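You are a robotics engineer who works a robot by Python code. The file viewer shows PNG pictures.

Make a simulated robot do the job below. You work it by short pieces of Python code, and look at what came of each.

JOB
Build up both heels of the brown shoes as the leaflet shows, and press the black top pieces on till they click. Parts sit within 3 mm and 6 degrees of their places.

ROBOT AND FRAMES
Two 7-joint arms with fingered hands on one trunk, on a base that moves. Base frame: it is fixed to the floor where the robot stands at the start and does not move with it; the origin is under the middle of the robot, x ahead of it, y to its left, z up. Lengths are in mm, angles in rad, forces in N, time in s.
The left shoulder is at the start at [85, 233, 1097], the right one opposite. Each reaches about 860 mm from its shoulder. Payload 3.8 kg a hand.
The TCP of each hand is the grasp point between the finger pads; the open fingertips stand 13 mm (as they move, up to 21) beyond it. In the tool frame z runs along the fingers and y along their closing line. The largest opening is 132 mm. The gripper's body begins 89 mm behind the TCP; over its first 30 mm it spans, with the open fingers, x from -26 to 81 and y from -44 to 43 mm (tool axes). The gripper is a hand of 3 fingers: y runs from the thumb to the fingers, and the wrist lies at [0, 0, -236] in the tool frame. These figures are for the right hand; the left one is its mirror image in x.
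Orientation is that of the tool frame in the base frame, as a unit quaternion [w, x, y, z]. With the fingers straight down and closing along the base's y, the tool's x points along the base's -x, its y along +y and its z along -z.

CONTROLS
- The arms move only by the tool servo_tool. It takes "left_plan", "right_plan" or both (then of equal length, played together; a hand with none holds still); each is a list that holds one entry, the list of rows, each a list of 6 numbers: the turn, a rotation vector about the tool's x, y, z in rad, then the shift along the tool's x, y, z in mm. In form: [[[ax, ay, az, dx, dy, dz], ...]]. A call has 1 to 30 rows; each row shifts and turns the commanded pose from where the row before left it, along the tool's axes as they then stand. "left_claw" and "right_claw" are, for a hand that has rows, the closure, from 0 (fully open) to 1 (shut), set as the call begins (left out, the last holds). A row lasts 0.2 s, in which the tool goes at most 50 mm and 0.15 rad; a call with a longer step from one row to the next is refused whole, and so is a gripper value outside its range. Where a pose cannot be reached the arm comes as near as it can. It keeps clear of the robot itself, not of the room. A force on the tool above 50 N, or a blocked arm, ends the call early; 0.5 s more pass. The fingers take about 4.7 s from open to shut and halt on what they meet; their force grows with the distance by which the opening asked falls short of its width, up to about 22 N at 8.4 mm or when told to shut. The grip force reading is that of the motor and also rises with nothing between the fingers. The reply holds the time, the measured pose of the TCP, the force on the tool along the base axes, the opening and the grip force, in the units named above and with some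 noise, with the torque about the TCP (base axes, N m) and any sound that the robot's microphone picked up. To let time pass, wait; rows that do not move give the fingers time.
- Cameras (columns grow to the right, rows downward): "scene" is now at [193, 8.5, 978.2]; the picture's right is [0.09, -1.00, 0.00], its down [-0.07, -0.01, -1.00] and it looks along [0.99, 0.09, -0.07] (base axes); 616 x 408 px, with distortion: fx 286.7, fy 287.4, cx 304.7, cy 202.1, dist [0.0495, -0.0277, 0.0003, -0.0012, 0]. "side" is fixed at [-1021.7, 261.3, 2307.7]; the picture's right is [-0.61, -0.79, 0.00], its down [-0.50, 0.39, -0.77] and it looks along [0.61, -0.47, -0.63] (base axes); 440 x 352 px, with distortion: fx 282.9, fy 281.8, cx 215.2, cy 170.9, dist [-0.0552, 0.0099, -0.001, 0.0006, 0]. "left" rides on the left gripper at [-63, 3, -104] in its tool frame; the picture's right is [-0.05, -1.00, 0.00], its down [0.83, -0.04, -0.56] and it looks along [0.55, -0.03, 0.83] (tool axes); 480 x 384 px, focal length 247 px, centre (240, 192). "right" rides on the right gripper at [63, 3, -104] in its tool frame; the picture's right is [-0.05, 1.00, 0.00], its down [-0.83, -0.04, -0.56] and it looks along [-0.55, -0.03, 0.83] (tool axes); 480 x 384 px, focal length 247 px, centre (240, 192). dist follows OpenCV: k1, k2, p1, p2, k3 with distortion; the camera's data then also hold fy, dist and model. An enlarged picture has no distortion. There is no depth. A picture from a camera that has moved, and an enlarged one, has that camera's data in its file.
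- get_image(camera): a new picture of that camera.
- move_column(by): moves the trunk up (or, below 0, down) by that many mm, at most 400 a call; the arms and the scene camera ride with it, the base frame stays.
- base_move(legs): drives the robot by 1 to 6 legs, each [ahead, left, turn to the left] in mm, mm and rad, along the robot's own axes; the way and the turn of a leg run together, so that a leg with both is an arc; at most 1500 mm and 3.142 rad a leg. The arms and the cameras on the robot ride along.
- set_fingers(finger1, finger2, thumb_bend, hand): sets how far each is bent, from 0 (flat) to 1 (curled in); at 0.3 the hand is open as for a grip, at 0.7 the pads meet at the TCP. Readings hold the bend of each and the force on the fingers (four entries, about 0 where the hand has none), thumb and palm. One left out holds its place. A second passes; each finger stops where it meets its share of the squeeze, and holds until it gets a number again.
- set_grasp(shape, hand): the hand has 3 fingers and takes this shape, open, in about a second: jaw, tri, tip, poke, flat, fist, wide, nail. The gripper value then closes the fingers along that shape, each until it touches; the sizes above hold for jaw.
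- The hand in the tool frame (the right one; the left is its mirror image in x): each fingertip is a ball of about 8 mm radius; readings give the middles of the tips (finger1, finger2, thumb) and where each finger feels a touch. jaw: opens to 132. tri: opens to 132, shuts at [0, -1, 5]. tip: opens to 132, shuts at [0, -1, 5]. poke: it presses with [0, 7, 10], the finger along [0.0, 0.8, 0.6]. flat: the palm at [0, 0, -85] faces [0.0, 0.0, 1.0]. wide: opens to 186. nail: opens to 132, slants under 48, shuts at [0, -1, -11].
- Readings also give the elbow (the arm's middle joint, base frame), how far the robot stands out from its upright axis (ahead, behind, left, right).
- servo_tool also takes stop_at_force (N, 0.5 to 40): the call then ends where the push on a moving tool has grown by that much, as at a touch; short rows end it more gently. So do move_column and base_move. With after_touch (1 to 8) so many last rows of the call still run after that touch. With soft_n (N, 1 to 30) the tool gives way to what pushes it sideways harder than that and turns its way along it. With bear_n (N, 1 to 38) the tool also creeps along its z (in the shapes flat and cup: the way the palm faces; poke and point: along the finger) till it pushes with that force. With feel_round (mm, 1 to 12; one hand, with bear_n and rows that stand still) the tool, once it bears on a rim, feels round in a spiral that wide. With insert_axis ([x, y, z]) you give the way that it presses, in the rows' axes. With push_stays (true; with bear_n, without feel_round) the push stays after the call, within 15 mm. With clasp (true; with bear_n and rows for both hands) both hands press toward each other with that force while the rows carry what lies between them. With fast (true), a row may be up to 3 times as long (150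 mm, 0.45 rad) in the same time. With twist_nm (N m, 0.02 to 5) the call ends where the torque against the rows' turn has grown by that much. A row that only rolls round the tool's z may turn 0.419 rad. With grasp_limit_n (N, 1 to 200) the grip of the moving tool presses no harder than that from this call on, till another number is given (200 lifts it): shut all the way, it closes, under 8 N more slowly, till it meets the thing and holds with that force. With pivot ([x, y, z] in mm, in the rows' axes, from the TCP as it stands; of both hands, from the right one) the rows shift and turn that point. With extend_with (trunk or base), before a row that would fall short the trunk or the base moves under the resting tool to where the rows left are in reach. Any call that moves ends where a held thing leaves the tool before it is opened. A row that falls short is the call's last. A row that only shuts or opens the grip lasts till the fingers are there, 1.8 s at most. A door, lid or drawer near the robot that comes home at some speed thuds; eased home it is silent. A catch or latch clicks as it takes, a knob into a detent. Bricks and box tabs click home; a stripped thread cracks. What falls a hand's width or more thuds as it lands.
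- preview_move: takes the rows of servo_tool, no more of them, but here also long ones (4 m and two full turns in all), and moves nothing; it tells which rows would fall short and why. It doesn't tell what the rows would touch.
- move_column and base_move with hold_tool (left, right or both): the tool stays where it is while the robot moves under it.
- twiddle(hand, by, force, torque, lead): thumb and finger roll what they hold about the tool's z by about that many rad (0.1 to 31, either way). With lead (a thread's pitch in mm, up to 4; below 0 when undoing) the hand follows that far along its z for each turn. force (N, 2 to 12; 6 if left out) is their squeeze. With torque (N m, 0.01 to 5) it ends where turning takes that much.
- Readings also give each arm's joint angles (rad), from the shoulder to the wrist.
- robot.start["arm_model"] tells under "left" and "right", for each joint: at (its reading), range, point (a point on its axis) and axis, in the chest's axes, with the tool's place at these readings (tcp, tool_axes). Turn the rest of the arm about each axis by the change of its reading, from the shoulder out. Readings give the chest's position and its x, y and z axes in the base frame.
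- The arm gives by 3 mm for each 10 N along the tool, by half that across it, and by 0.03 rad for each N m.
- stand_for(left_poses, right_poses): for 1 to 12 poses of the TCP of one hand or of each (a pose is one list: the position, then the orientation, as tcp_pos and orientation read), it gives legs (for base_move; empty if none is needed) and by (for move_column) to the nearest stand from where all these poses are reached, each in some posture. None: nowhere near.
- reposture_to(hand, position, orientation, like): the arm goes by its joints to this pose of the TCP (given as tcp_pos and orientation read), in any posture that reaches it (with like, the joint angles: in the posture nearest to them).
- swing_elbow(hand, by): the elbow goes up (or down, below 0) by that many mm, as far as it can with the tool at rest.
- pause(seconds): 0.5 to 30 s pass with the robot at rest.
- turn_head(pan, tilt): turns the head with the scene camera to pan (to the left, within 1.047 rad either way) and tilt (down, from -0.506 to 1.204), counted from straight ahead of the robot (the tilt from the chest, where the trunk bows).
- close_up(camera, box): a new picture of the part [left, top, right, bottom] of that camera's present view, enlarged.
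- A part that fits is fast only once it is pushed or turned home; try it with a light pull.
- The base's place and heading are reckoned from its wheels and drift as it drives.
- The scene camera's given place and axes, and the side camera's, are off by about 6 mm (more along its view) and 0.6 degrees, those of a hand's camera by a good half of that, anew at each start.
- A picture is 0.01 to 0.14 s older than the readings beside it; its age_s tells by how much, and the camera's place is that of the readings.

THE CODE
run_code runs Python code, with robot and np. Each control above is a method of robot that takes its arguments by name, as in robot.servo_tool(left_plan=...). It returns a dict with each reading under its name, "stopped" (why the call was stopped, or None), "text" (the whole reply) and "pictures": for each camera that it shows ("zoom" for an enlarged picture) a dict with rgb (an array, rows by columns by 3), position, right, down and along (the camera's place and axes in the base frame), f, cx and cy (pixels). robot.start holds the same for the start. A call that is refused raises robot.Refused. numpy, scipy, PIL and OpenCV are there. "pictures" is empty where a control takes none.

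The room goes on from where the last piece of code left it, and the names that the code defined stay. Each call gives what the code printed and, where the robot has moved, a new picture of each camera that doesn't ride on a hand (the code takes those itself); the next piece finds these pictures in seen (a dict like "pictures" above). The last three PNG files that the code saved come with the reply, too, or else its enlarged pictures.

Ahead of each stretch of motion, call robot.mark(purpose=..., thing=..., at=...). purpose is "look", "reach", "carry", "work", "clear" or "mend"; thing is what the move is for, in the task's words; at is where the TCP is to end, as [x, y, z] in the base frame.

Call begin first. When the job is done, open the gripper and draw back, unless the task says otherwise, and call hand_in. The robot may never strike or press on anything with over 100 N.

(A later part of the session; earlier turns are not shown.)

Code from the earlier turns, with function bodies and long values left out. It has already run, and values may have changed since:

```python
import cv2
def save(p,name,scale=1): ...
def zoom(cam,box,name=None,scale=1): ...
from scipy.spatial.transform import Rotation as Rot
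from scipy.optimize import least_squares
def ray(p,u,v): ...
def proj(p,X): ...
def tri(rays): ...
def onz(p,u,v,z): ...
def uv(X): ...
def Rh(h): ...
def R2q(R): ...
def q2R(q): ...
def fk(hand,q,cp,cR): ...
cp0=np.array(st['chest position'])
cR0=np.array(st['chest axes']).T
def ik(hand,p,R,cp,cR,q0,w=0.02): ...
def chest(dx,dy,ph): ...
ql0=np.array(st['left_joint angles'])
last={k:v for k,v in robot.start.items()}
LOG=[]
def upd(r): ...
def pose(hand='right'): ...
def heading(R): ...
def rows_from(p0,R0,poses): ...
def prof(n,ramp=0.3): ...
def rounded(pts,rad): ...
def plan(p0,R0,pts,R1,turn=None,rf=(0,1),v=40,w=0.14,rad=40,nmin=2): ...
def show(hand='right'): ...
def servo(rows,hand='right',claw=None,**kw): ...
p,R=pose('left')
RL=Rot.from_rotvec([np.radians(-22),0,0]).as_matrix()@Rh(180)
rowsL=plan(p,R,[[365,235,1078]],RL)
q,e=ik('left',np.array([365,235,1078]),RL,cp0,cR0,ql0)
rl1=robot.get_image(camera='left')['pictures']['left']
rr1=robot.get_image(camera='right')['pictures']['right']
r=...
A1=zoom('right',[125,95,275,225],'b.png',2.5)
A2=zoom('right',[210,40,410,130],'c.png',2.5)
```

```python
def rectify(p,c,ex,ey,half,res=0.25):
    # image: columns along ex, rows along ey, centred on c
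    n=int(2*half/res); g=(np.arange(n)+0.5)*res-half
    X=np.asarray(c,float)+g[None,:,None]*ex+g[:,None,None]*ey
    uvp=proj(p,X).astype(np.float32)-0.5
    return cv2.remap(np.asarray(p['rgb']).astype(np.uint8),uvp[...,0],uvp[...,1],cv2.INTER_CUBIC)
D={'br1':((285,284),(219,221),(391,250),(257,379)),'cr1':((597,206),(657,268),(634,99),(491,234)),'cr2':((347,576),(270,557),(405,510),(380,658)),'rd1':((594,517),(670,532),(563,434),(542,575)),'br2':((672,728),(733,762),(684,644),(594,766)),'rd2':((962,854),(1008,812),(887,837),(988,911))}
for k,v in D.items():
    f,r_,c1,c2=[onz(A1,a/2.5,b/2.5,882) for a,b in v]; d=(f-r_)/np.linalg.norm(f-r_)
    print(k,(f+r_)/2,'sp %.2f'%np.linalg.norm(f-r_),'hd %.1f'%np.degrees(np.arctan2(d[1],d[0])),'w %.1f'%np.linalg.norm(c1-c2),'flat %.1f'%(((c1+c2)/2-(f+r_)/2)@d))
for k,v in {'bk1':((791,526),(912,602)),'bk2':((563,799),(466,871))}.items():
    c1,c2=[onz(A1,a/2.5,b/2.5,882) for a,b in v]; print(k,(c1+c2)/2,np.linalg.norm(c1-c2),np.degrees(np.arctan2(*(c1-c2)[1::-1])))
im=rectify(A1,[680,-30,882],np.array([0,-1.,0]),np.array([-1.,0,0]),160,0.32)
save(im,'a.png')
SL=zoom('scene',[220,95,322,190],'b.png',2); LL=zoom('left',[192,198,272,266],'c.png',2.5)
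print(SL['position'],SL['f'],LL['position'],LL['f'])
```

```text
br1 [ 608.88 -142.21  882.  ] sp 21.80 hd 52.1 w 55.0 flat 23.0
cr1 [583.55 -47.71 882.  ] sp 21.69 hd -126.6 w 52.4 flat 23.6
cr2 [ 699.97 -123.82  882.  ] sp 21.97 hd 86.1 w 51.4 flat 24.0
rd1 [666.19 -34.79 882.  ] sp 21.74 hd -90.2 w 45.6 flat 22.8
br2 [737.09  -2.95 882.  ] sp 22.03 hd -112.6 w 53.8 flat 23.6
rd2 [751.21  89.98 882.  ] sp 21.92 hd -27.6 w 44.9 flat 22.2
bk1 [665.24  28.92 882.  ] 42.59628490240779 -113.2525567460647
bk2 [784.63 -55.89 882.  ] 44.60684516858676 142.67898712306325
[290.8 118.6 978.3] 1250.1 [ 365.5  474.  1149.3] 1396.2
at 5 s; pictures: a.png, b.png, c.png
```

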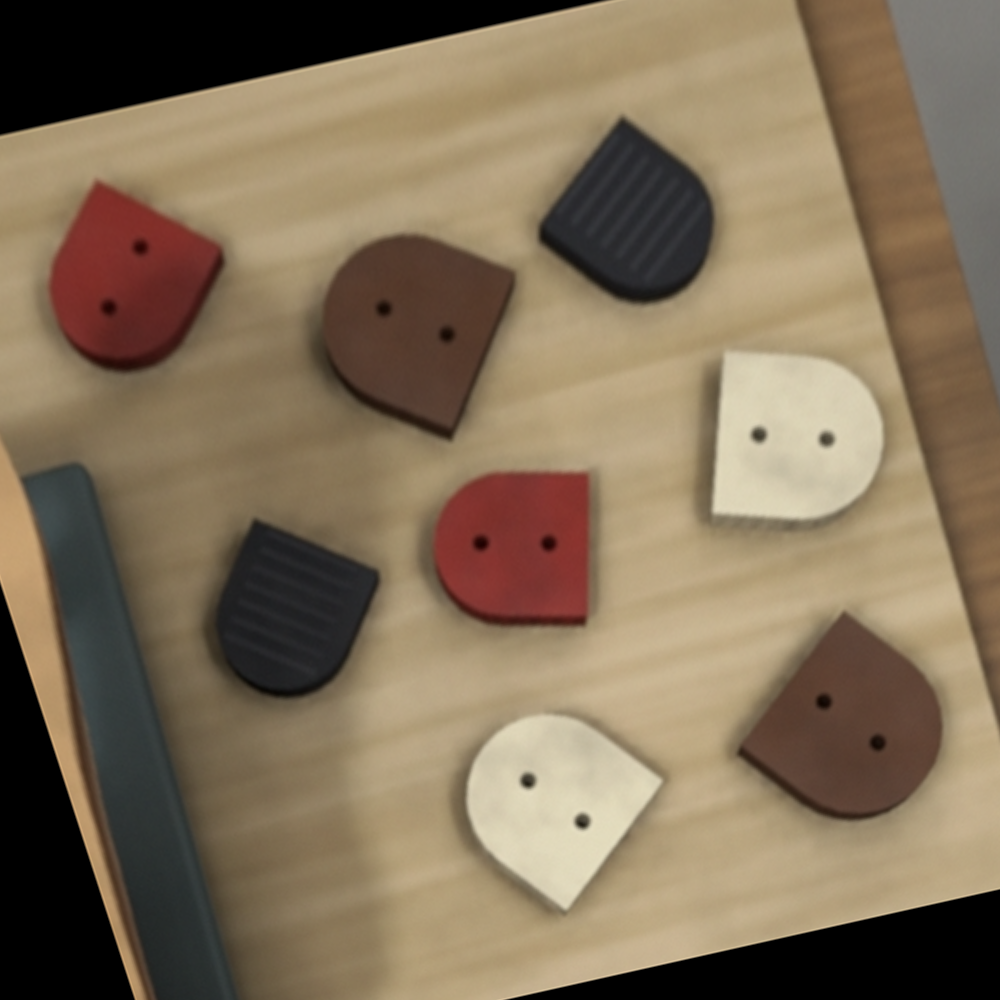

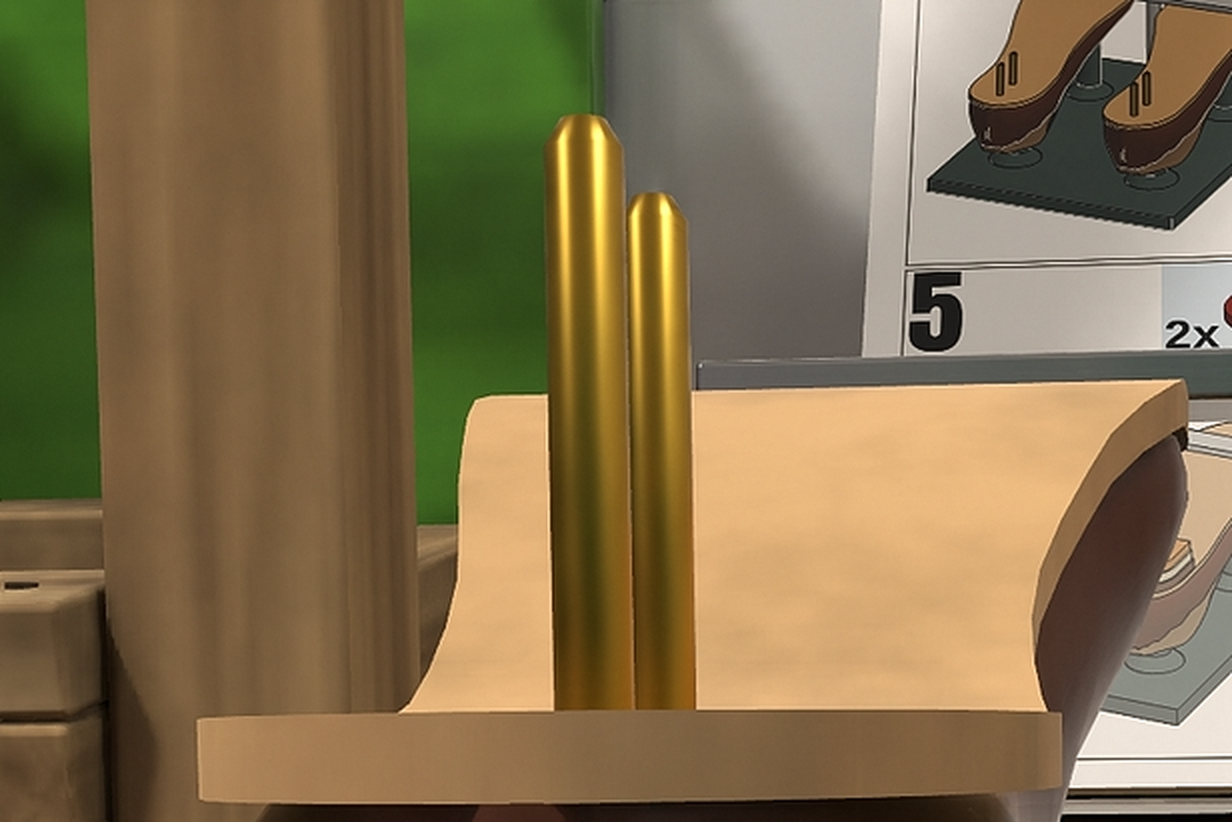

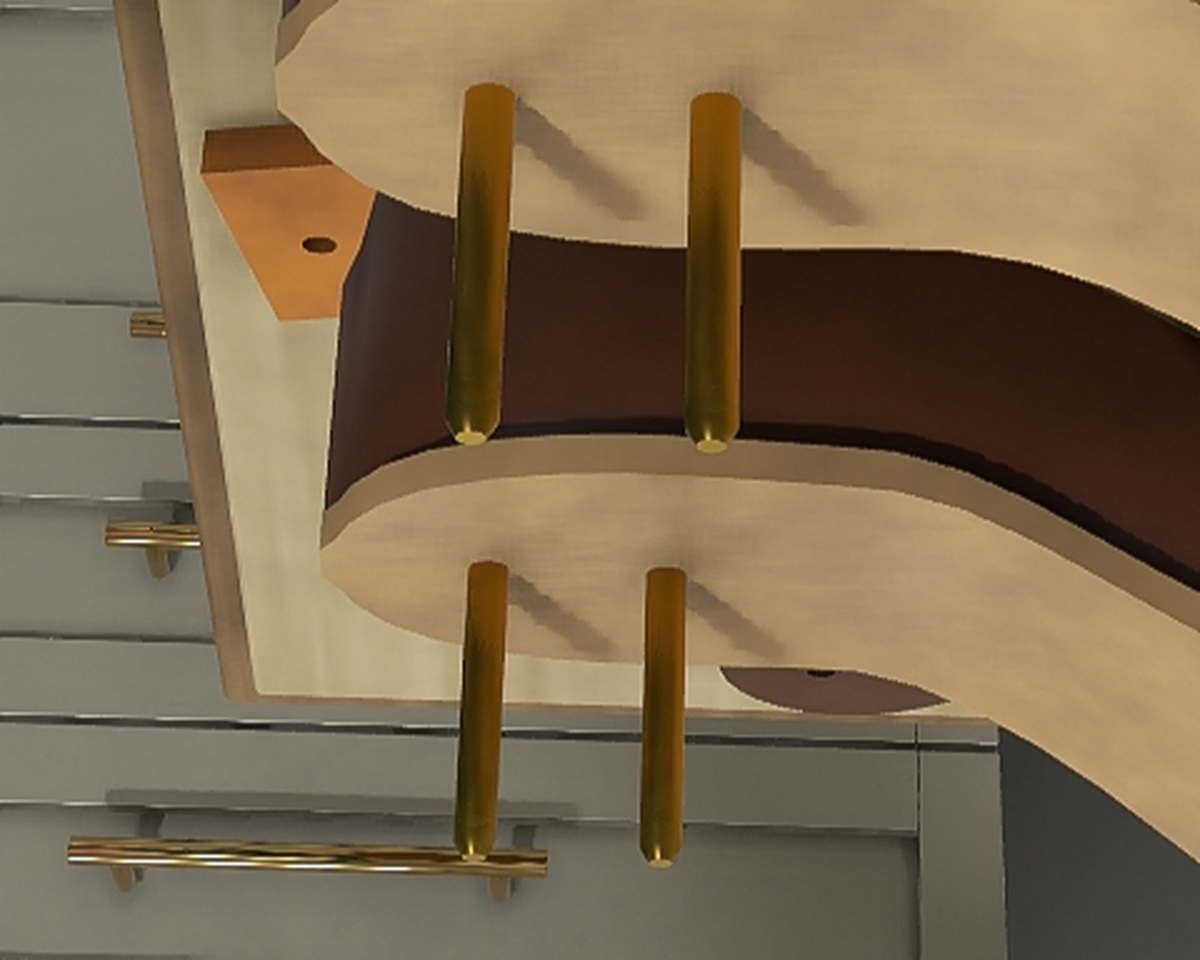

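```python
SR=zoom('scene',[428,95,530,190],'b.png',2)
obs={'Lr':[(SL,583/2,119/2),(LL,471/2.5,438/2.5),(A2,1097/2.5,535/2.5)],'Lf':[(SL,656/2,196/2),(LL,712/2.5,446/2.5),(A2,1068/2.5,637/2.5)]}
for k,v in obs.items():
    print(k,tri([ray(*o) for o in v]),tri([ray(*o) for o in v[:2]]))
p,R=pose()
h=52.1; d=np.array([np.cos(np.radians(h)),np.sin(np.radians(h)),0])
c=np.array([608.9,-142.2,882])-5*d
rows=plan(p,R,[c+[0,0,130],c+[0,0,60]],Rh(h))
print(len(rows),robot.preview_move(right_plan=[rows])['text'])
```

```text
Lr (array([ 436.2 ,  193.28, 1013.32]), [4.82, 3.99, 4.71]) (array([ 433.39,  195.45, 1014.38]), [3.3, 3.3])
Lf (array([ 457.22,  198.77, 1013.19]), [4.75, 4.12, 4.35]) (array([ 454.37,  200.87, 1014.16]), [3.44, 3.44])
13 every row is in reach
right fingertips at the last pose, as now bent (base frame): [[640.0, -81.0, 937.0], [659.0, -96.0, 937.0], [558.0, -206.0, 938.0]]
at 5 s; pictures: scene, side, b.png
```

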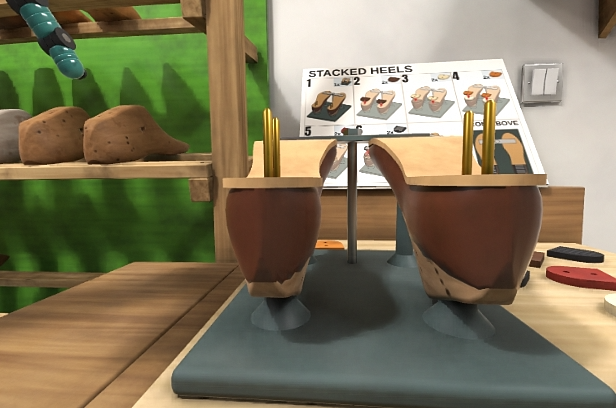

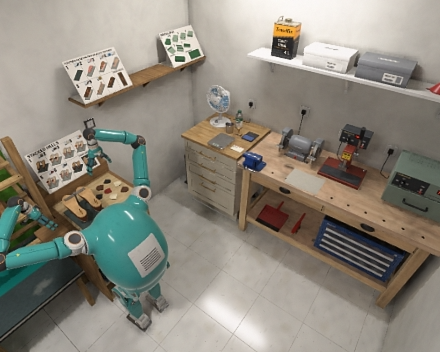

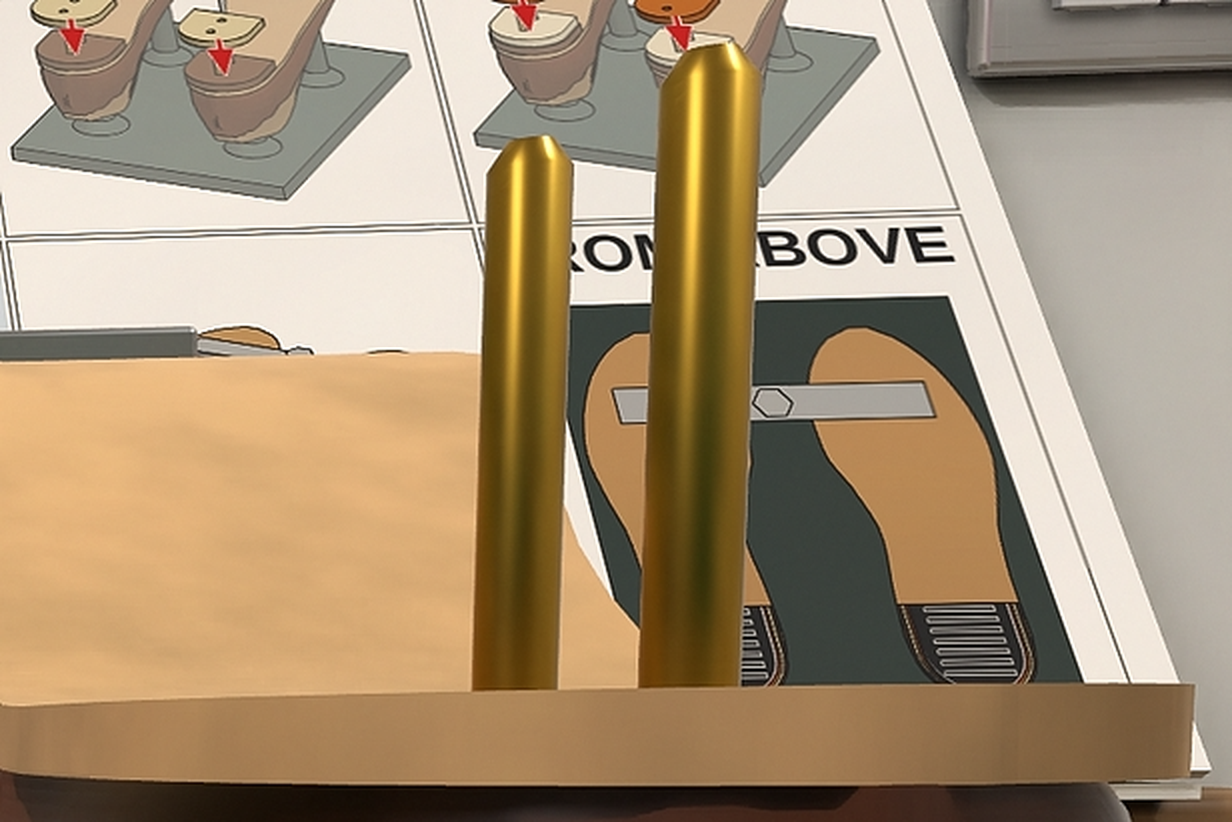

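```python
A1pose=pose()
robot.mark(purpose='reach',thing='brown heel piece',at=[float(c[0]),float(c[1]),895])
r=servo(rows,claw=1-70/132)
print(r['text'])
g=robot.get_image(camera='right')['pictures']['right']; save(g,'r.png',2)
```

```text
right t 8.3 p [ 603.3 -147.3  942.2] hd 52.30 tilt [-0.07  0.15] F [0.4, 0.0, 0.0] M [0.0, 0.01, 0.01] w 69.7 gf 0.1 stop: None
clock: 8.3
left_tcp_pos: [395.5, 382.4, 1077.6]
left_orientation: [0.114, 0.783, -0.592, 0.152]
left_force: [0.1, -0.1, -0.2]
left_moment: [-0.01, -0.03, 0.01]
left_grip_width: 132.1
left_gripper_force: 0.1
left_shape: jaw
left_bend: [0.3, 0.3, 0.3]
left_finger forces: [0.0, 0.0, 0.0, 0.0, 0.1, 0.1]
left_fingertips: [[-12.2, 74.2, 4.6], [11.4, 73.6, 5.2], [0.0, -74.9, 3.8]]
left_joint angles: [2.429, 1.812, -1.421, 2.121, -0.799, 1.529, 0.922]
left_elbow: [126.4, 610.1, 1205.2]
right_tcp_pos: [603.3, -147.3, 942.2]
right_orientation: [-0.001, 0.323, 0.946, 0.001]
right_force: [0.4, 0.0, 0.0]
right_moment: [0.0, 0.01, 0.01]
right_grip_width: 69.7
right_gripper_force: 0.1
right_shape: jaw
right_bend: [0.49, 0.49, 0.49]
right_finger forces: [0.0, 0.1, 0.1, 0.0, 0.0, 0.1]
right_fingertips: [[11.8, 42.4, 5.2], [-11.7, 43.7, 4.7], [0.0, -44.1, 3.9]]
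right_joint angles: [2.29, 1.74, -1.702, 2.091, 1.873, -1.492, 0.148]
right_elbow: [435.3, -391.5, 1191.8]
right joints allow a turn about the tool's z of: [2.793, -3.142]
trunk travel left (down, up): [-383.0, 98.0]
robot x, y, heading: [110.7, 58.4, 0.27]
stands out: [493.0, 280.0, 599.0, 598.0]
chest position: [144.1, 68.3, 1083.1]
chest axes: [[0.8665, 0.2422, -0.4365], [-0.2693, 0.9631, 0.0], [0.4204, 0.1175, 0.8997]]
head pan, tilt: [0.087, 0.072]
at 8 s; pictures: scene, side, r.png
```

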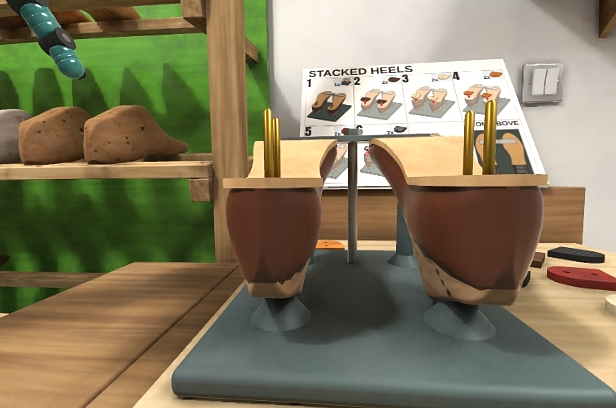

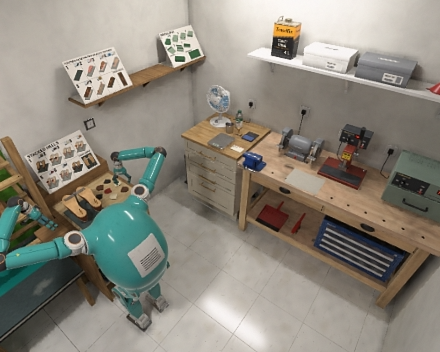

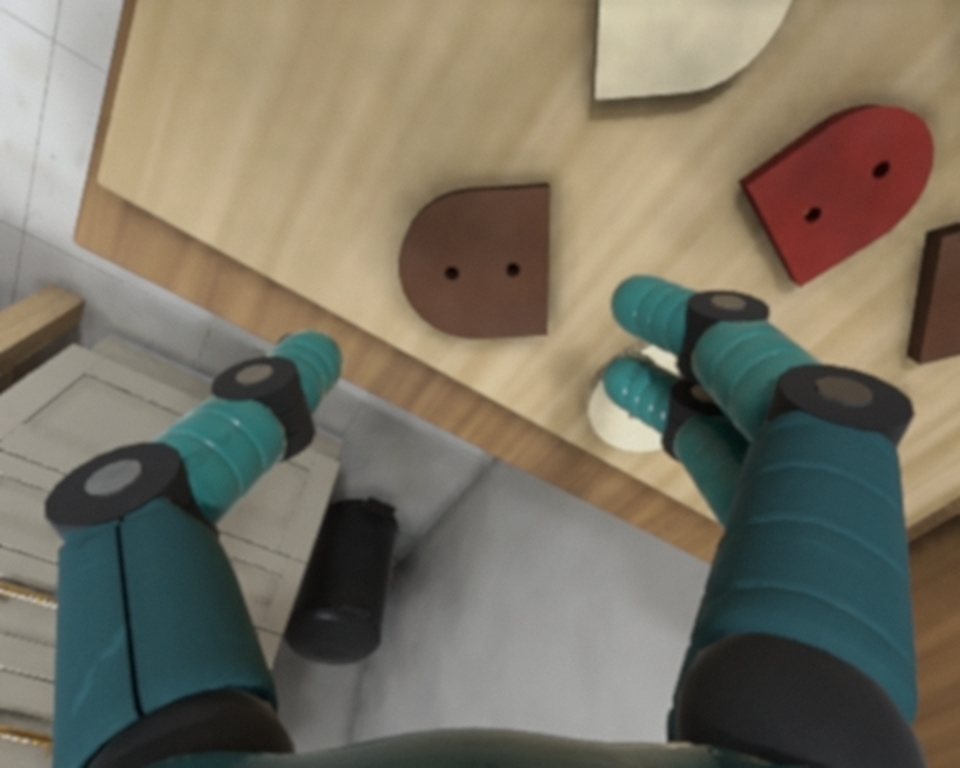

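```python
from scipy import ndimage as ndi
CR=np.array([[-0.0521,0.9986,0],[-0.8307,-0.0434,-0.5551],[-0.5544,-0.0289,0.8318]]).T
CR=Rot.from_matrix(CR).as_matrix(); CP=np.array([62.8,3.3,-103.7])
def camR(p): return Rot.from_matrix(np.stack([p['right'],p['down'],p['along']],1)).as_matrix()
def tool_of(p): R=camR(p)@CR.T; return np.array(p['position'])-R@CP,R
def corr(p,dl):
    R=camR(p); q=dict(p); q['position']=np.array(p['position'])+R@dl[3:6]; R2=R@Rot.from_rotvec(dl[:3]).as_matrix()
    q['right'],q['down'],q['along']=R2.T
    return q
def samp(p,X,img=None):
    u=proj(p,X)-0.5; img=np.asarray(p['rgb'],float) if img is None else img
    return np.stack([ndi.map_coordinates(img[...,k],[u[...,1],u[...,0]],order=1,cval=np.nan) for k in range(3)],-1)
EX,EY,EZ=np.eye(3)
def find_hole(p,X0,ex=EX,ey=EY,search=5):
    X0=np.array(X0,float)
    if search>0:
        im=rectify(p,X0,ex,ey,search+8,0.2).astype(float).sum(2)
        im=np.log(im+20)
        s=ndi.gaussian_filter(im,7)-ndi.gaussian_filter(im,14); n=im.shape[0]; g=(np.arange(n)+0.5)*0.2-search-8
        s[np.hypot(g[None],g[:,None])>search]=1e9
        i,j=np.unravel_index(np.argmin(s),s.shape); X0=X0+g[j]*ex+g[i]*ey
    a=np.linspace(0,2*np.pi,48,endpoint=False); rr=np.arange(1.2,4.6,0.05)
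    dirs=np.cos(a)[:,None]*ex+np.sin(a)[:,None]*ey
    for it in range(3):
        I=samp(p,X0+rr[None,:,None]*dirs[:,None]).sum(2)
        G=np.nan_to_num(ndi.gaussian_filter1d(I,4,axis=1,order=1,mode='nearest')); e=rr[G.argmax(1)]
        P=np.stack([e*np.cos(a),e*np.sin(a)],1)
        s=least_squares(lambda x:np.linalg.norm(P-x[:2],axis=1)-x[2],[0,0,2.8],loss='soft_l1',f_scale=0.1)
        X0=X0+s.x[0]*ex+s.x[1]*ey
    return X0,s.x[2],float(np.std(s.fun))
def look(cam,X,half,dl=None):
    g=robot.get_image(camera=cam)['pictures'][cam]
    u=proj(corr(g,dl) if dl is not None else g,X)
    W,Hh=(616,408) if cam=='scene' else (480,384); hh=half*Hh/W
    u=np.array([np.clip(u[0],half,W-half),np.clip(u[1],hh,Hh-hh)])
    return zoom(cam,[u[0]-half,u[1]-hh,u[0]+half,u[1]+hh])
print(tool_of(g),pose()); print(tool_of(A1),A1pose)
OB=[] # (picture, point name, pixel)
for k,v in D.items():
    for nm,(a,b) in zip(('f','r'),v[:2]):
        X,rad,e=find_hole(A1,onz(A1,a/2.5,b/2.5,882),search=0); OB.append((A1,k+nm,proj(A1,X))); print(k+nm,X,round(rad,2),round(e,2))
for nm,(a,b) in (('or1f',(141,355)),('or1r',(161,438))):
    X,rad,e=find_hole(A2,onz(A2,a/2.5,b/2.5,882),search=0); OB.append((A2,nm,proj(A2,X))); print(nm,X,round(rad,2),round(e,2))
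B1=zoom('right',[180,85,300,180]); B2=zoom('right',[360,45,480,145])
for pic,nm,(a,b) in ((B1,'br1f',(513,270)),(B1,'br1r',(452,273)),(B2,'rd1f',(813,214)),(B2,'rd1r',(881,169))):
    X,rad,e=find_hole(pic,onz(g,a/2,b/2,882),search=2); OB.append((pic,nm,proj(pic,X))); print(nm,X,round(rad,2),round(e,2))
B3=zoom('right',[120,110,360,240]); tp,tR=tool_of(B3)
im=cv2.resize(np.asarray(B3['rgb']).astype(np.uint8),None,fx=2.5,fy=2.5,interpolation=cv2.INTER_CUBIC)
def ballring(p,X,r=8):
    d=X-p['position']; L=np.linalg.norm(d); d=d/L; e1=np.cross(d,p['down']); e1/=np.linalg.norm(e1); e2=np.cross(d,e1)
    a=np.linspace(0,2*np.pi,60); return X+r*L/np.sqrt(L*L-r*r)*(np.cos(a)[:,None]*e1+np.sin(a)[:,None]*e2)
def dots(im,p,X,sc,col=(255,0,0),r=1):
    for u in proj(p,np.atleast_2d(X))*sc: cv2.circle(im,(int(u[0]),int(u[1])),r,col,-1)
tipsB=np.array(last['right_fingertips'])
for t in tipsB: dots(im,B3,ballring(B3,tp+tR@t),2.5)
save(im,'a.png')
```

```text
(array([ 603.76, -145.64,  942.53]), array([[-0.79,  0.61, -0.  ],
       [ 0.61,  0.79,  0.  ],
       [ 0.  ,  0.  , -1.  ]])) (array([ 603.3, -147.3,  942.2]), array([[-0.79,  0.61, -0.  ],
       [ 0.61,  0.79,  0.  ],
       [ 0.  ,  0.  , -1.  ]]))
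(array([ 474.63,   -1.54, 1240.  ]), array([[-0.96, -0.27, -0.  ],
       [-0.27,  0.96,  0.  ],
       [-0.  ,  0.  , -1.  ]])) (array([ 475.3,   -2.8, 1240.4]), array([[-0.96, -0.27, -0.  ],
       [-0.27,  0.96,  0.  ],
       [-0.  ,  0.  , -1.  ]]))
br1f [ 615.49 -133.73  882.  ] 2.31 0.1
br1r [ 602.34 -150.93  882.  ] 2.37 0.09
cr1f [577.22 -56.49 882.  ] 2.32 0.07
cr1r [590.2  -39.08 882.  ] 2.32 0.1
cr2f [ 700.87 -112.88  882.  ] 2.24 0.11
cr2r [ 699.46 -134.65  882.  ] 2.26 0.14
rd1f [666.11 -45.58 882.  ] 2.24 0.12
rd1r [666.13 -23.93 882.  ] 2.17 0.14
br2f [733.06 -12.98 882.  ] 2.3 0.15
br2r [741.23   7.23 882.  ] 2.11 0.18
rd2f [761.04  84.93 882.  ] 2.18 0.22
rd2r [741.61  95.28 882.  ] 2.16 0.15
or1f [466.13 -13.96 882.  ] 2.13 0.15
or1r [485.33  -4.01 882.  ] 2.04 0.12
br1f [ 610.61 -136.4   882.  ] 2.64 0.02
br1r [ 597.75 -153.22  882.  ] 2.65 0.02
rd1f [659.97 -50.88 882.  ] 2.64 0.04
rd1r [660.06 -29.84 882.  ] 2.64 0.02
at 8 s; pictures: a.png
```

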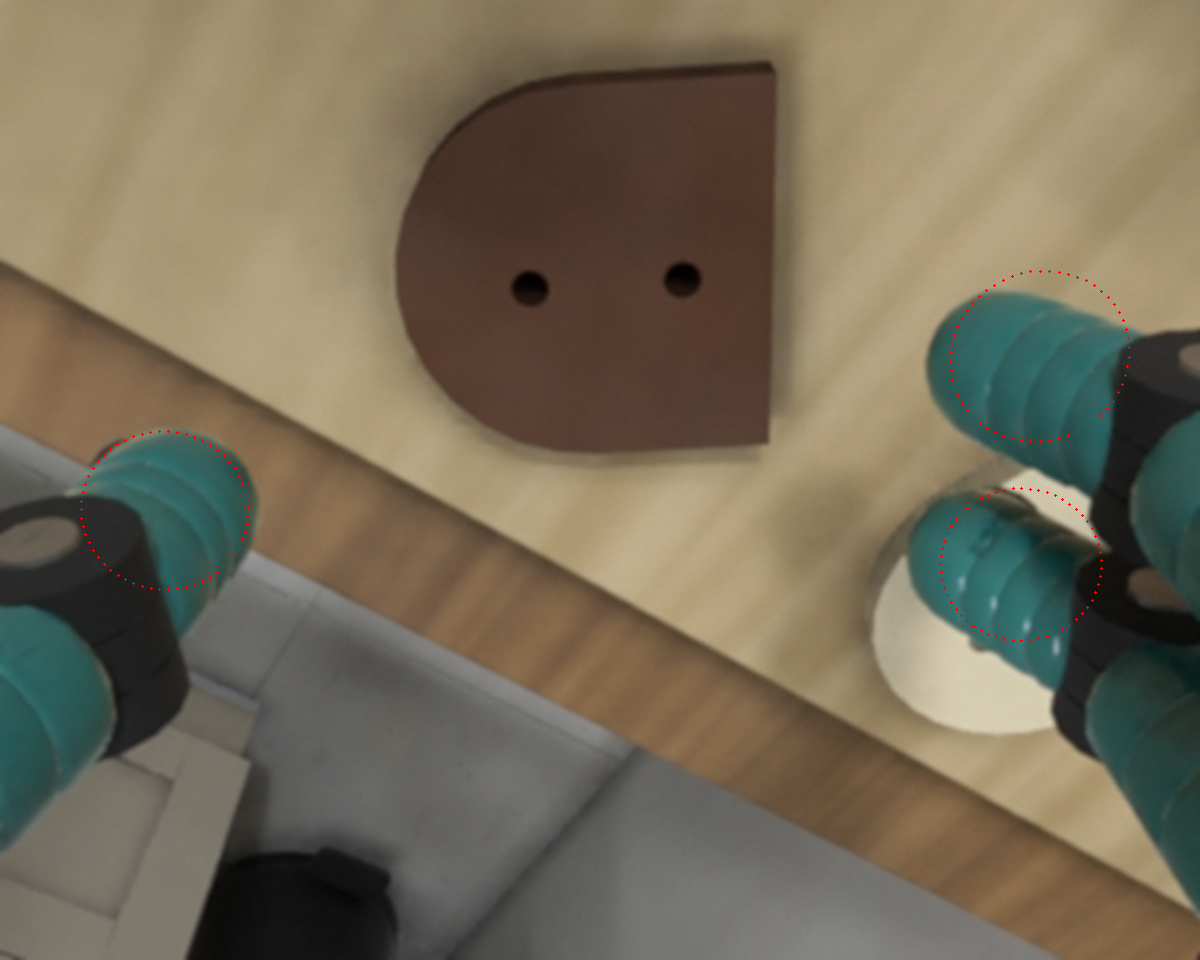

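```python
def BA(OB,x0=None,verbose=True,tipobs=()):
    names=sorted({n[:-1] for _,n,_ in OB}); poses=sorted({tuple(p['position']) for p,_,_ in OB})
    init=[]
    for n in names:
        z=1014 if n[0] in 'LR' else 878
        f=[onz(p,*u,z) for p,m,u in OB if m==n+'f'][-1]; r_=[onz(p,*u,z) for p,m,u in OB if m==n+'r'][-1]
        init+= [*((f+r_)/2)[:2],np.arctan2(*(f-r_)[1::-1])]
    x0=np.r_[np.zeros(6),878,1014,init,np.zeros(6*len(poses))]; o=8+3*len(names)
    def pt(x,n):
        i=8+3*names.index(n[:-1]); s=11 if n[-1]=='f' else -11
        return np.array([x[i]+s*np.cos(x[i+2]),x[i+1]+s*np.sin(x[i+2]),x[7] if n[0] in 'LR' else x[6]])
    def f(x):
        res=[]
        for p,n,u in OB:
            j=o+6*poses.index(tuple(p['position'])); q=corr(p,x[:6]+x[j:j+6]); X=pt(x,n); L=np.linalg.norm(X-q['position'])
            res.append((proj(q,X)-u)/p['f']*L/(0.06+L/2500))
        for p,t,u in tipobs:
            tp,tR=tool_of(p); res.append((proj(corr(p,x[:6]),tp+tR@t)-u)/p['f']*125/1.2)
        pe=x[o:].reshape(-1,6)
        return np.r_[np.concatenate(res),x[:3]/0.006,x[3:6]/[3,3,5],(x[7]-1014)/20,(pe/[.001,.001,.001,.3,.3,.3]).ravel()]
    s=least_squares(f,x0,x_scale='jac'); x=s.x; C=np.sqrt(np.diag(np.linalg.inv(s.jac.T@s.jac)))
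    if verbose: print('rot deg',np.degrees(x[:3]),'+-',np.degrees(C[:3]),'t',x[3:6],'+-',C[3:6],'t tool',CR@x[3:6],'ztop',x[6:8],C[6:8],'chi2',2*s.cost,len(s.fun)-len(x)); print(x[o:].reshape(-1,6)*[57.3,57.3,57.3,1,1,1])
    return x[:6],x[6:8],{n:np.array([x[8+3*i],x[9+3*i],np.degrees(x[10+3*i])]) for i,n in enumerate(names)}
dl,zt,PC=BA(OB); print(PC)
TIP=[(B3,tipsB[0],np.array([1010,370])/2.5),(B3,tipsB[1],np.array([984,560])/2.5),(B3,tipsB[2],np.array([180,506])/2.5)]
dl,zt,PC=BA(OB,tipobs=TIP); print(PC)
```

```text
rot deg [0.14 0.06 0.2 ] +- [0.21 0.25 0.31] t [ 2.94 -1.9  -3.54] +- [1.76 2.5  3.94] t tool [ 3.39  3.12 -1.89] ztop [ 877.13 1014.  ] [ 4.36 20.  ] chi2 4.363664866417965 14
[[ 0.01 -0.01  0.02 -0.01 -0.03 -0.02]
 [-0.    0.01 -0.02  0.04  0.02  0.01]]
{'br1': array([ 605.31, -141.34,   52.42]), 'br2': array([ 735.6 ,   -0.52, -112.15]), 'cr1': array([ 580.27,  -45.58, -126.85]), 'cr2': array([ 697.72, -122.78,   86.05]), 'or1': array([ 471.02,   -5.96, -152.77]), 'rd1': array([663.81, -32.64, -90.49]), 'rd2': array([750.33,  93.63, -28.47])}
rot deg [0.27 0.05 0.31] +- [0.17 0.18 0.27] t [ 1.23  0.7  -6.12] +- [0.87 0.85 1.86] t tool [ 2.75  1.38 -5.48] ztop [ 880.98 1014.  ] [ 2.01 20.  ] chi2 8.21835670092909 20
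[[ 0.02 -0.01  0.04  0.01 -0.08 -0.05]
 [-0.01  0.01 -0.02  0.07  0.05  0.04]]
{'br1': array([ 604.46, -142.75,   52.31]), 'br2': array([ 734.63,   -2.43, -112.27]), 'cr1': array([ 579.73,  -47.12, -126.94]), 'cr2': array([ 696.64, -124.34,   85.95]), 'or1': array([ 470.76,   -7.35, -152.87]), 'rd1': array([663.09, -34.34, -90.66]), 'rd2': array([749.51,  91.46, -28.61])}
at 8 s; pictures: none, as the robot has not moved
```

```python
def tcp(): return tool_of(robot.get_image(camera='right')['pictures']['right'])
def hv(h): return np.array([np.cos(np.radians(h)),np.sin(np.radians(h)),0])
x,y,h=PC['br1']; c=np.array([x,y,0])-4.5*hv(h)
p,R=tcp()
r=servo(plan(p,R,[c+[0,0,893]],Rh(h),v=20))
p1,R1=tcp(); print(p1,c)
B4=zoom('right',[170,110,310,222])
r=servo([[0,0,0,0,0,1.5]]*10,stop_at_force=2)
print(tcp()[0],r['right_finger forces'],r['right_fingertips'])
B5=zoom('right',[140,100,340,260],'a.png',2)
```

```text
right t 9.6 p [ 601.8 -147.2  892.2] hd 52.30 tilt [-0.11  0.04] F [0.7, 0.0, -0.1] M [-0.05, 0.03, 0.0] w 69.7 gf 0.1 stop: None
[ 603.4  -146.62  893.29] [ 601.71 -146.31    0.  ]
right t 11.3 p [ 602.4 -146.4  886.4] hd 52.30 tilt [-0.07  0.15] F [0.4, 0.4, -0.4] M [0.02, 0.0, -0.02] w 69.6 gf 0.1 stop: stopped in row 6 (right hand): the force on the tool changed by as much as was asked; the commanded pose now lies on the row's line, as far along as the tool got
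[ 603.32 -146.    886.74] [0.0, 0.3, 0.0, 0.1, 0.0, 0.0] [[11.8, 42.4, 5.2], [-11.7, 43.7, 4.7], [0.0, -44.1, 3.9]]
at 11 s; pictures: scene, side, a.png
```

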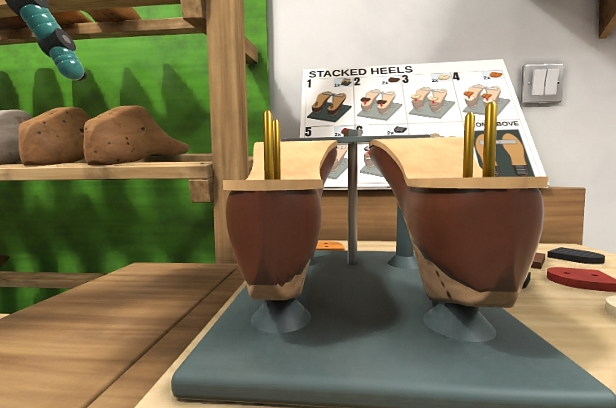

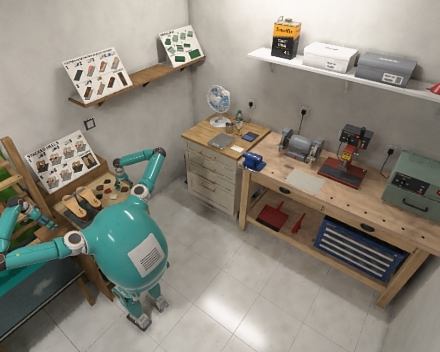

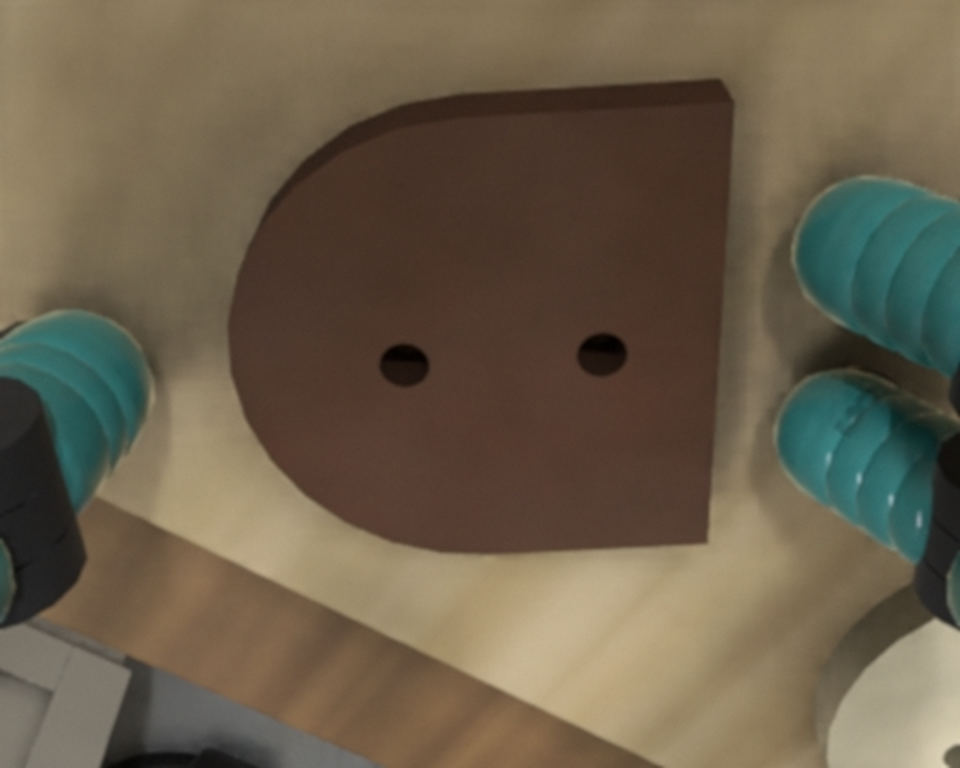

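```python
def addobs(pic,name,z=None):
    x,y,h=PC[name]; q=corr(pic,dl); out=[]
    for s,nm in((11,'f'),(-11,'r')):
        X,rad,e=find_hole(q,np.array([x,y,zt[0] if z is None else z])+s*hv(h),search=5); out.append(X)
        print(name+nm,X,round(rad,2),round(e,2))
        if e<0.15: OB.append((pic,name+nm,proj(q,X)))
    return out
addobs(B4,'br1'); addobs(B5,'br1')
dl,zt,PC=BA(OB,tipobs=TIP)
r=servo([[0,0,0,0,0,0]]*4,claw=1,grasp_limit_n=10,bear_n=2)
print(tcp()[0],r['right_finger forces'],r['right_fingertips']); print([l for l in r['text'].split('\n') if not l.startswith('left')])
B6=zoom('right',[140,100,340,260],'a.png',2)
```

```text
br1f [ 612.2  -134.2   880.98] 2.75 0.02
br1r [ 598.75 -151.54  880.98] 2.75 0.02
br1f [ 612.17 -133.91  880.98] 2.71 0.02
br1r [ 598.79 -151.34  880.98] 2.71 0.02
rot deg [0.12 0.07 0.4 ] +- [0.15 0.16 0.26] t [ 1.1   0.29 -6.65] +- [0.8  0.83 1.81] t tool [ 3.38  1.28 -5.69] ztop [ 881.41 1014.  ] [ 1.81 20.  ] chi2 13.324106891028178 28
[[ 0.02 -0.01  0.02 -0.01 -0.08 -0.06]
 [ 0.02 -0.01 -0.   -0.07 -0.2  -0.06]
 [ 0.01 -0.02  0.   -0.21 -0.08 -0.03]
 [-0.04  0.04 -0.01  0.36  0.31  0.12]]
right t 13.8 p [ 602.3 -146.3  886.9] hd 52.30 tilt [-0.11  0.04] F [-0.9, 0.6, 0.2] M [-0.04, -0.02, -0.01] w 48.7 gf 10.2 stop: None
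[ 603.28 -145.89  887.15] [4.7, 4.4, 0.0, 0.0, 8.8, 0.0] [[11.9, 33.3, 4.5], [-12.1, 33.1, 5.2], [-0.1, -32.7, 4.6]]
['clock: 13.8', 'right_tcp_pos: [602.3, -146.3, 886.9]', 'right_orientation: [-0.001, 0.323, 0.946, 0.0]', 'right_force: [-0.9, 0.6, 0.2]', 'right_mean force: [0.03, -0.3, 2.61]', 'right_moment: [-0.04, -0.02, -0.01]', 'right_grip_width: 48.7', 'right_gripper_force: 10.2', 'right_shape: jaw', 'right_bend: [0.55, 0.54, 0.56]', 'right_finger forces: [4.7, 4.4, 0.0, 0.0, 8.8, 0.0]', 'right_fingertips: [[11.9, 33.3, 4.5], [-12.1, 33.1, 5.2], [-0.1, -32.7, 4.6]]', 'right_touch: [[11.0, 28.2, 6.8], [-11.9, 28.1, 7.2], [-1.4, -26.6, 7.0]]', 'right_joint angles: [2.213, 1.721, -1.798, 2.131, 1.777, -1.339, 0.171]', 'right_elbow: [442.5, -390.1, 1187.2]', "right joints allow a turn about the tool's z of: [2.793, -3.142]", 'trunk travel left (down, up): [-384.0, 98.0]', 'robot x, y, heading: [110.7, 58.4, 0.27]', 'stands out: [489.0, 280.0, 599.0, 599.0]', 'chest position: [144.2, 68.6, 1083.2]', 'chest axes: [[0.8671, 0.2424, -0.4352], [-0.2693, 0.9631, 0.0], [0.4192, 0.1172, 0.9003]]', 'head pan, tilt: [0.087, 0.072]']
at 14 s; pictures: scene, side, a.png
```

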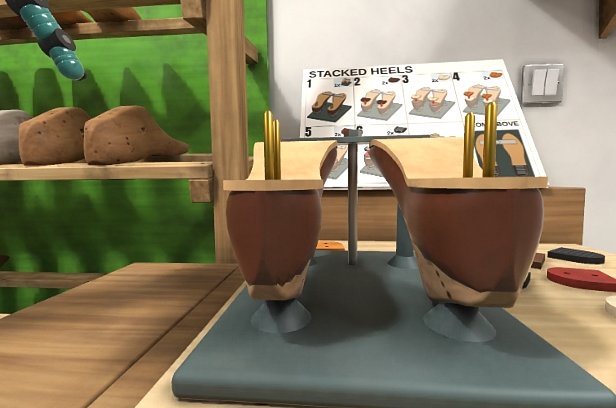

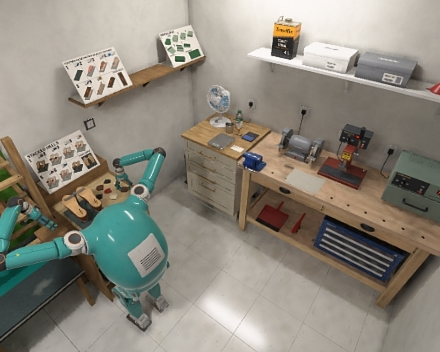

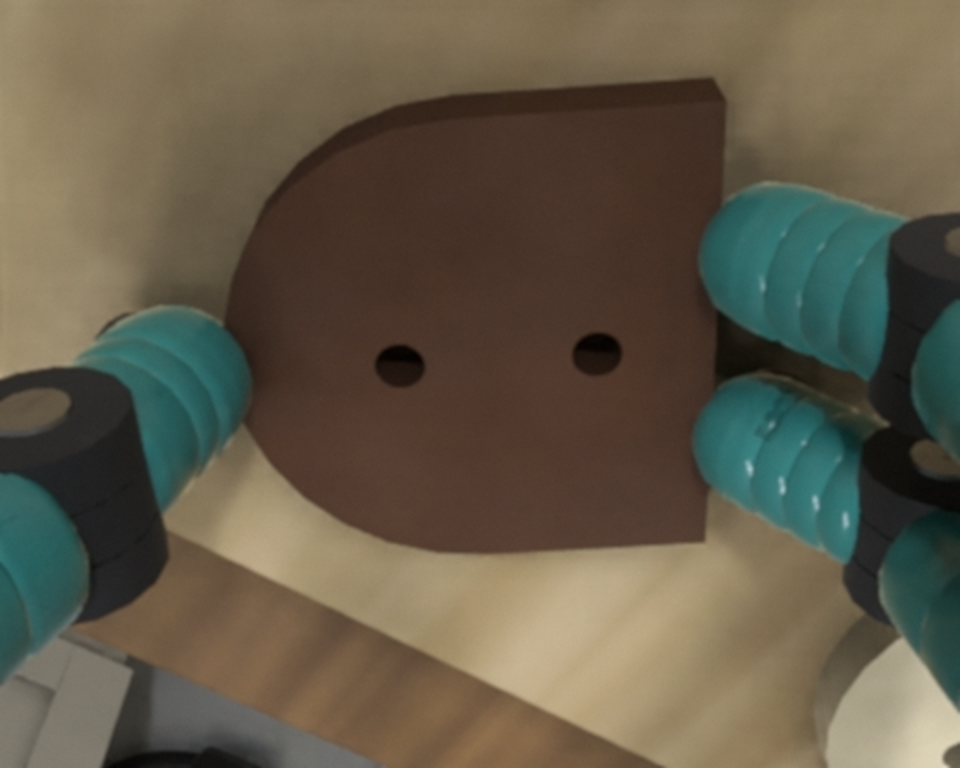

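```python
def inhand(pic,z=6.0,y0=4.5,verbose=True):
    q=corr(pic,dl); tp,tR=tool_of(pic); out=[]
    for s in (11,-11):
        X,rad,e=find_hole(q,tp+tR@np.array([0,y0+s,z]),tR[:,0],tR[:,1],search=6); out.append(tR.T@(X-tp))
    f,r_=out; sp=np.linalg.norm(f-r_); o=tR.T@(q['position']-tp)
    f2,r2=o+(f-o)*22/sp,o+(r_-o)*22/sp
    ang=np.degrees(np.arctan2((f-r_)[0],(f-r_)[1]))
    if verbose: print('in hand',(f+r_)/2,'sp %.2f ang %.2f'%(sp,ang),'scaled',(f2+r2)/2,'rad %.2f e %.2f'%(rad,e))
    return (f2+r2)/2,ang
inhand(B6)
robot.mark(purpose='carry',thing='brown heel piece',at=[472,90,995])
r=servo([[0,0,0,0,0,-d] for d in (4,8,8,8)])
print(r['right_finger forces'],r.get('right_touch'))
B7=zoom('right',[140,100,340,260],'a.png',2); inhand(B7)
```

```text
in hand [0.33 3.42 6.  ] sp 22.06 ang 0.50 scaled [0.5  3.42 5.7 ] rad 2.73 e 0.03
right t 15.0 p [ 602.7 -146.3  913.5] hd 52.30 tilt [-0.11  0.04] F [0.8, 0.1, -0.5] M [0.01, 0.01, -0.02] w 37.8 gf 9.5 stop: None
[0.0, 0.1, 0.0, 0.0, 0.0, 0.0] None
in hand [-6.95  3.09  6.  ] sp 22.70 ang 2.09 scaled [-4.69  3.14  2.44] rad 2.98 e 0.81
at 15 s; pictures: scene, side, a.png
```

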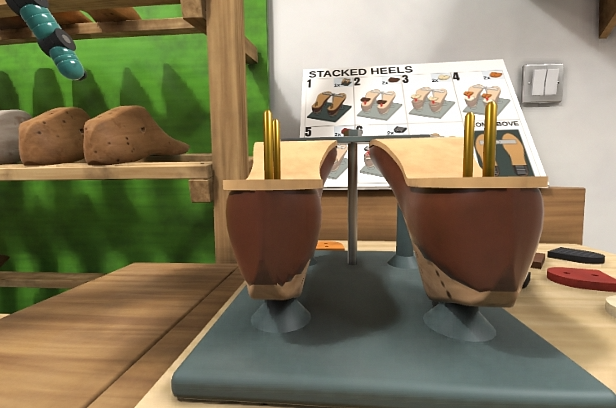

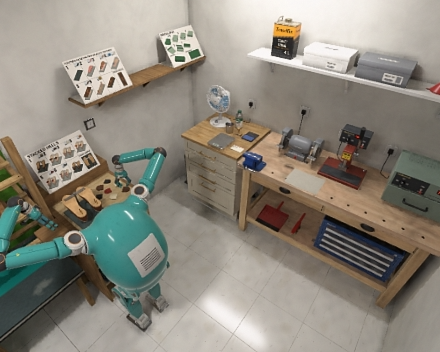

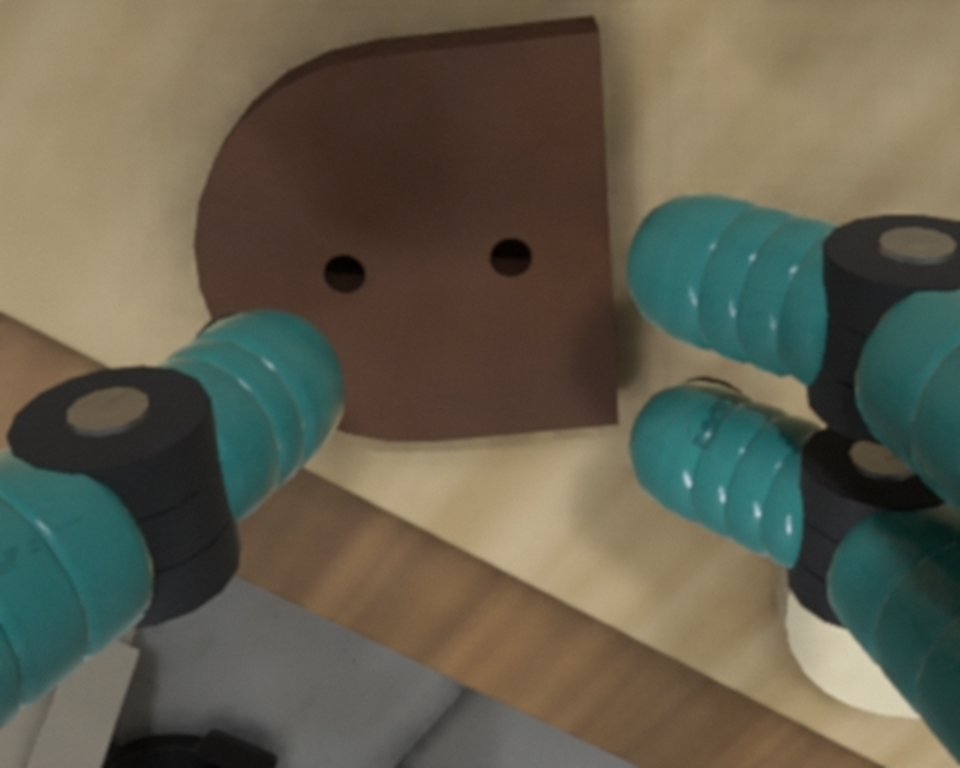

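```python
print([l for l in r['text'].split('\n') if not l.startswith('left')])
def ontoolx(pic,u,v,x):
    tp,tR=tool_of(pic); o,d=ray(corr(pic,dl),u,v); o=tR.T@(o-tp); d=tR.T@d; return o+d*(x-o[0])/d[0]
print('w70',ontoolx(g,728/2,302/2,21),ontoolx(g,843/2,391/2,22),'thumb',ontoolx(g,253/2,374/2,9.5),ontoolx(g,112/2,476/2,10.5))
print('w132',ontoolx(rr1,811/2,305/2,21),ontoolx(rr1,858/2,393/2,22),'thumb',ontoolx(rr1,151/2,379/2,9.5),ontoolx(rr1,126/2,472/2,10.5))
print('w49 thumb',ontoolx(B6,25/2,412/2,9.5),'w38',ontoolx(B7,917/2,243/2,21),ontoolx(B7,108/2,410/2,9.5))
zoom('scene',[10,20,112,88],'a.png',2)
z_=look('side',tcp()[0]+[0,0,40],37); save(z_,'b.png',2.5)
```

```text
['clock: 15.0', 'right_tcp_pos: [602.7, -146.3, 913.5]', 'right_orientation: [-0.001, 0.323, 0.946, 0.0]', 'right_force: [0.8, 0.1, -0.5]', 'right_moment: [0.01, 0.01, -0.02]', 'right_grip_width: 37.8', 'right_gripper_force: 9.5', 'right_shape: jaw', 'right_bend: [0.6, 0.59, 0.6]', 'right_finger forces: [0.0, 0.1, 0.0, 0.0, 0.0, 0.0]', 'right_fingertips: [[12.4, 26.3, 4.7], [-12.0, 25.4, 4.0], [0.0, -22.2, 2.3]]', 'right_joint angles: [2.251, 1.738, -1.752, 2.119, 1.824, -1.412, 0.159]', 'right_elbow: [436.8, -391.9, 1190.1]', "right joints allow a turn about the tool's z of: [2.793, -3.142]", 'trunk travel left (down, up): [-384.0, 98.0]', 'robot x, y, heading: [110.7, 58.4, 0.27]', 'stands out: [486.0, 280.0, 599.0, 599.0]', 'chest position: [144.3, 68.5, 1083.2]', 'chest axes: [[0.8671, 0.2424, -0.4352], [-0.2693, 0.9631, 0.0], [0.4192, 0.1172, 0.9003]]', 'head pan, tilt: [0.087, 0.072]']
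w70 [ 21.    53.64 -15.43] [ 22.    55.92 -49.54] thumb [  9.5  -49.37 -15.24] [ 10.5  -60.77 -47.94]
w132 [ 21.    68.57 -18.84] [ 22.    57.66 -50.21] thumb [  9.5  -72.86 -15.12] [ 10.5  -58.85 -47.1 ]
w49 thumb [  9.5  -40.89 -15.07] w38 [ 21.    40.8  -13.35] [  9.5  -32.93 -15.48]
at 16 s; pictures: a.png, b.png
```

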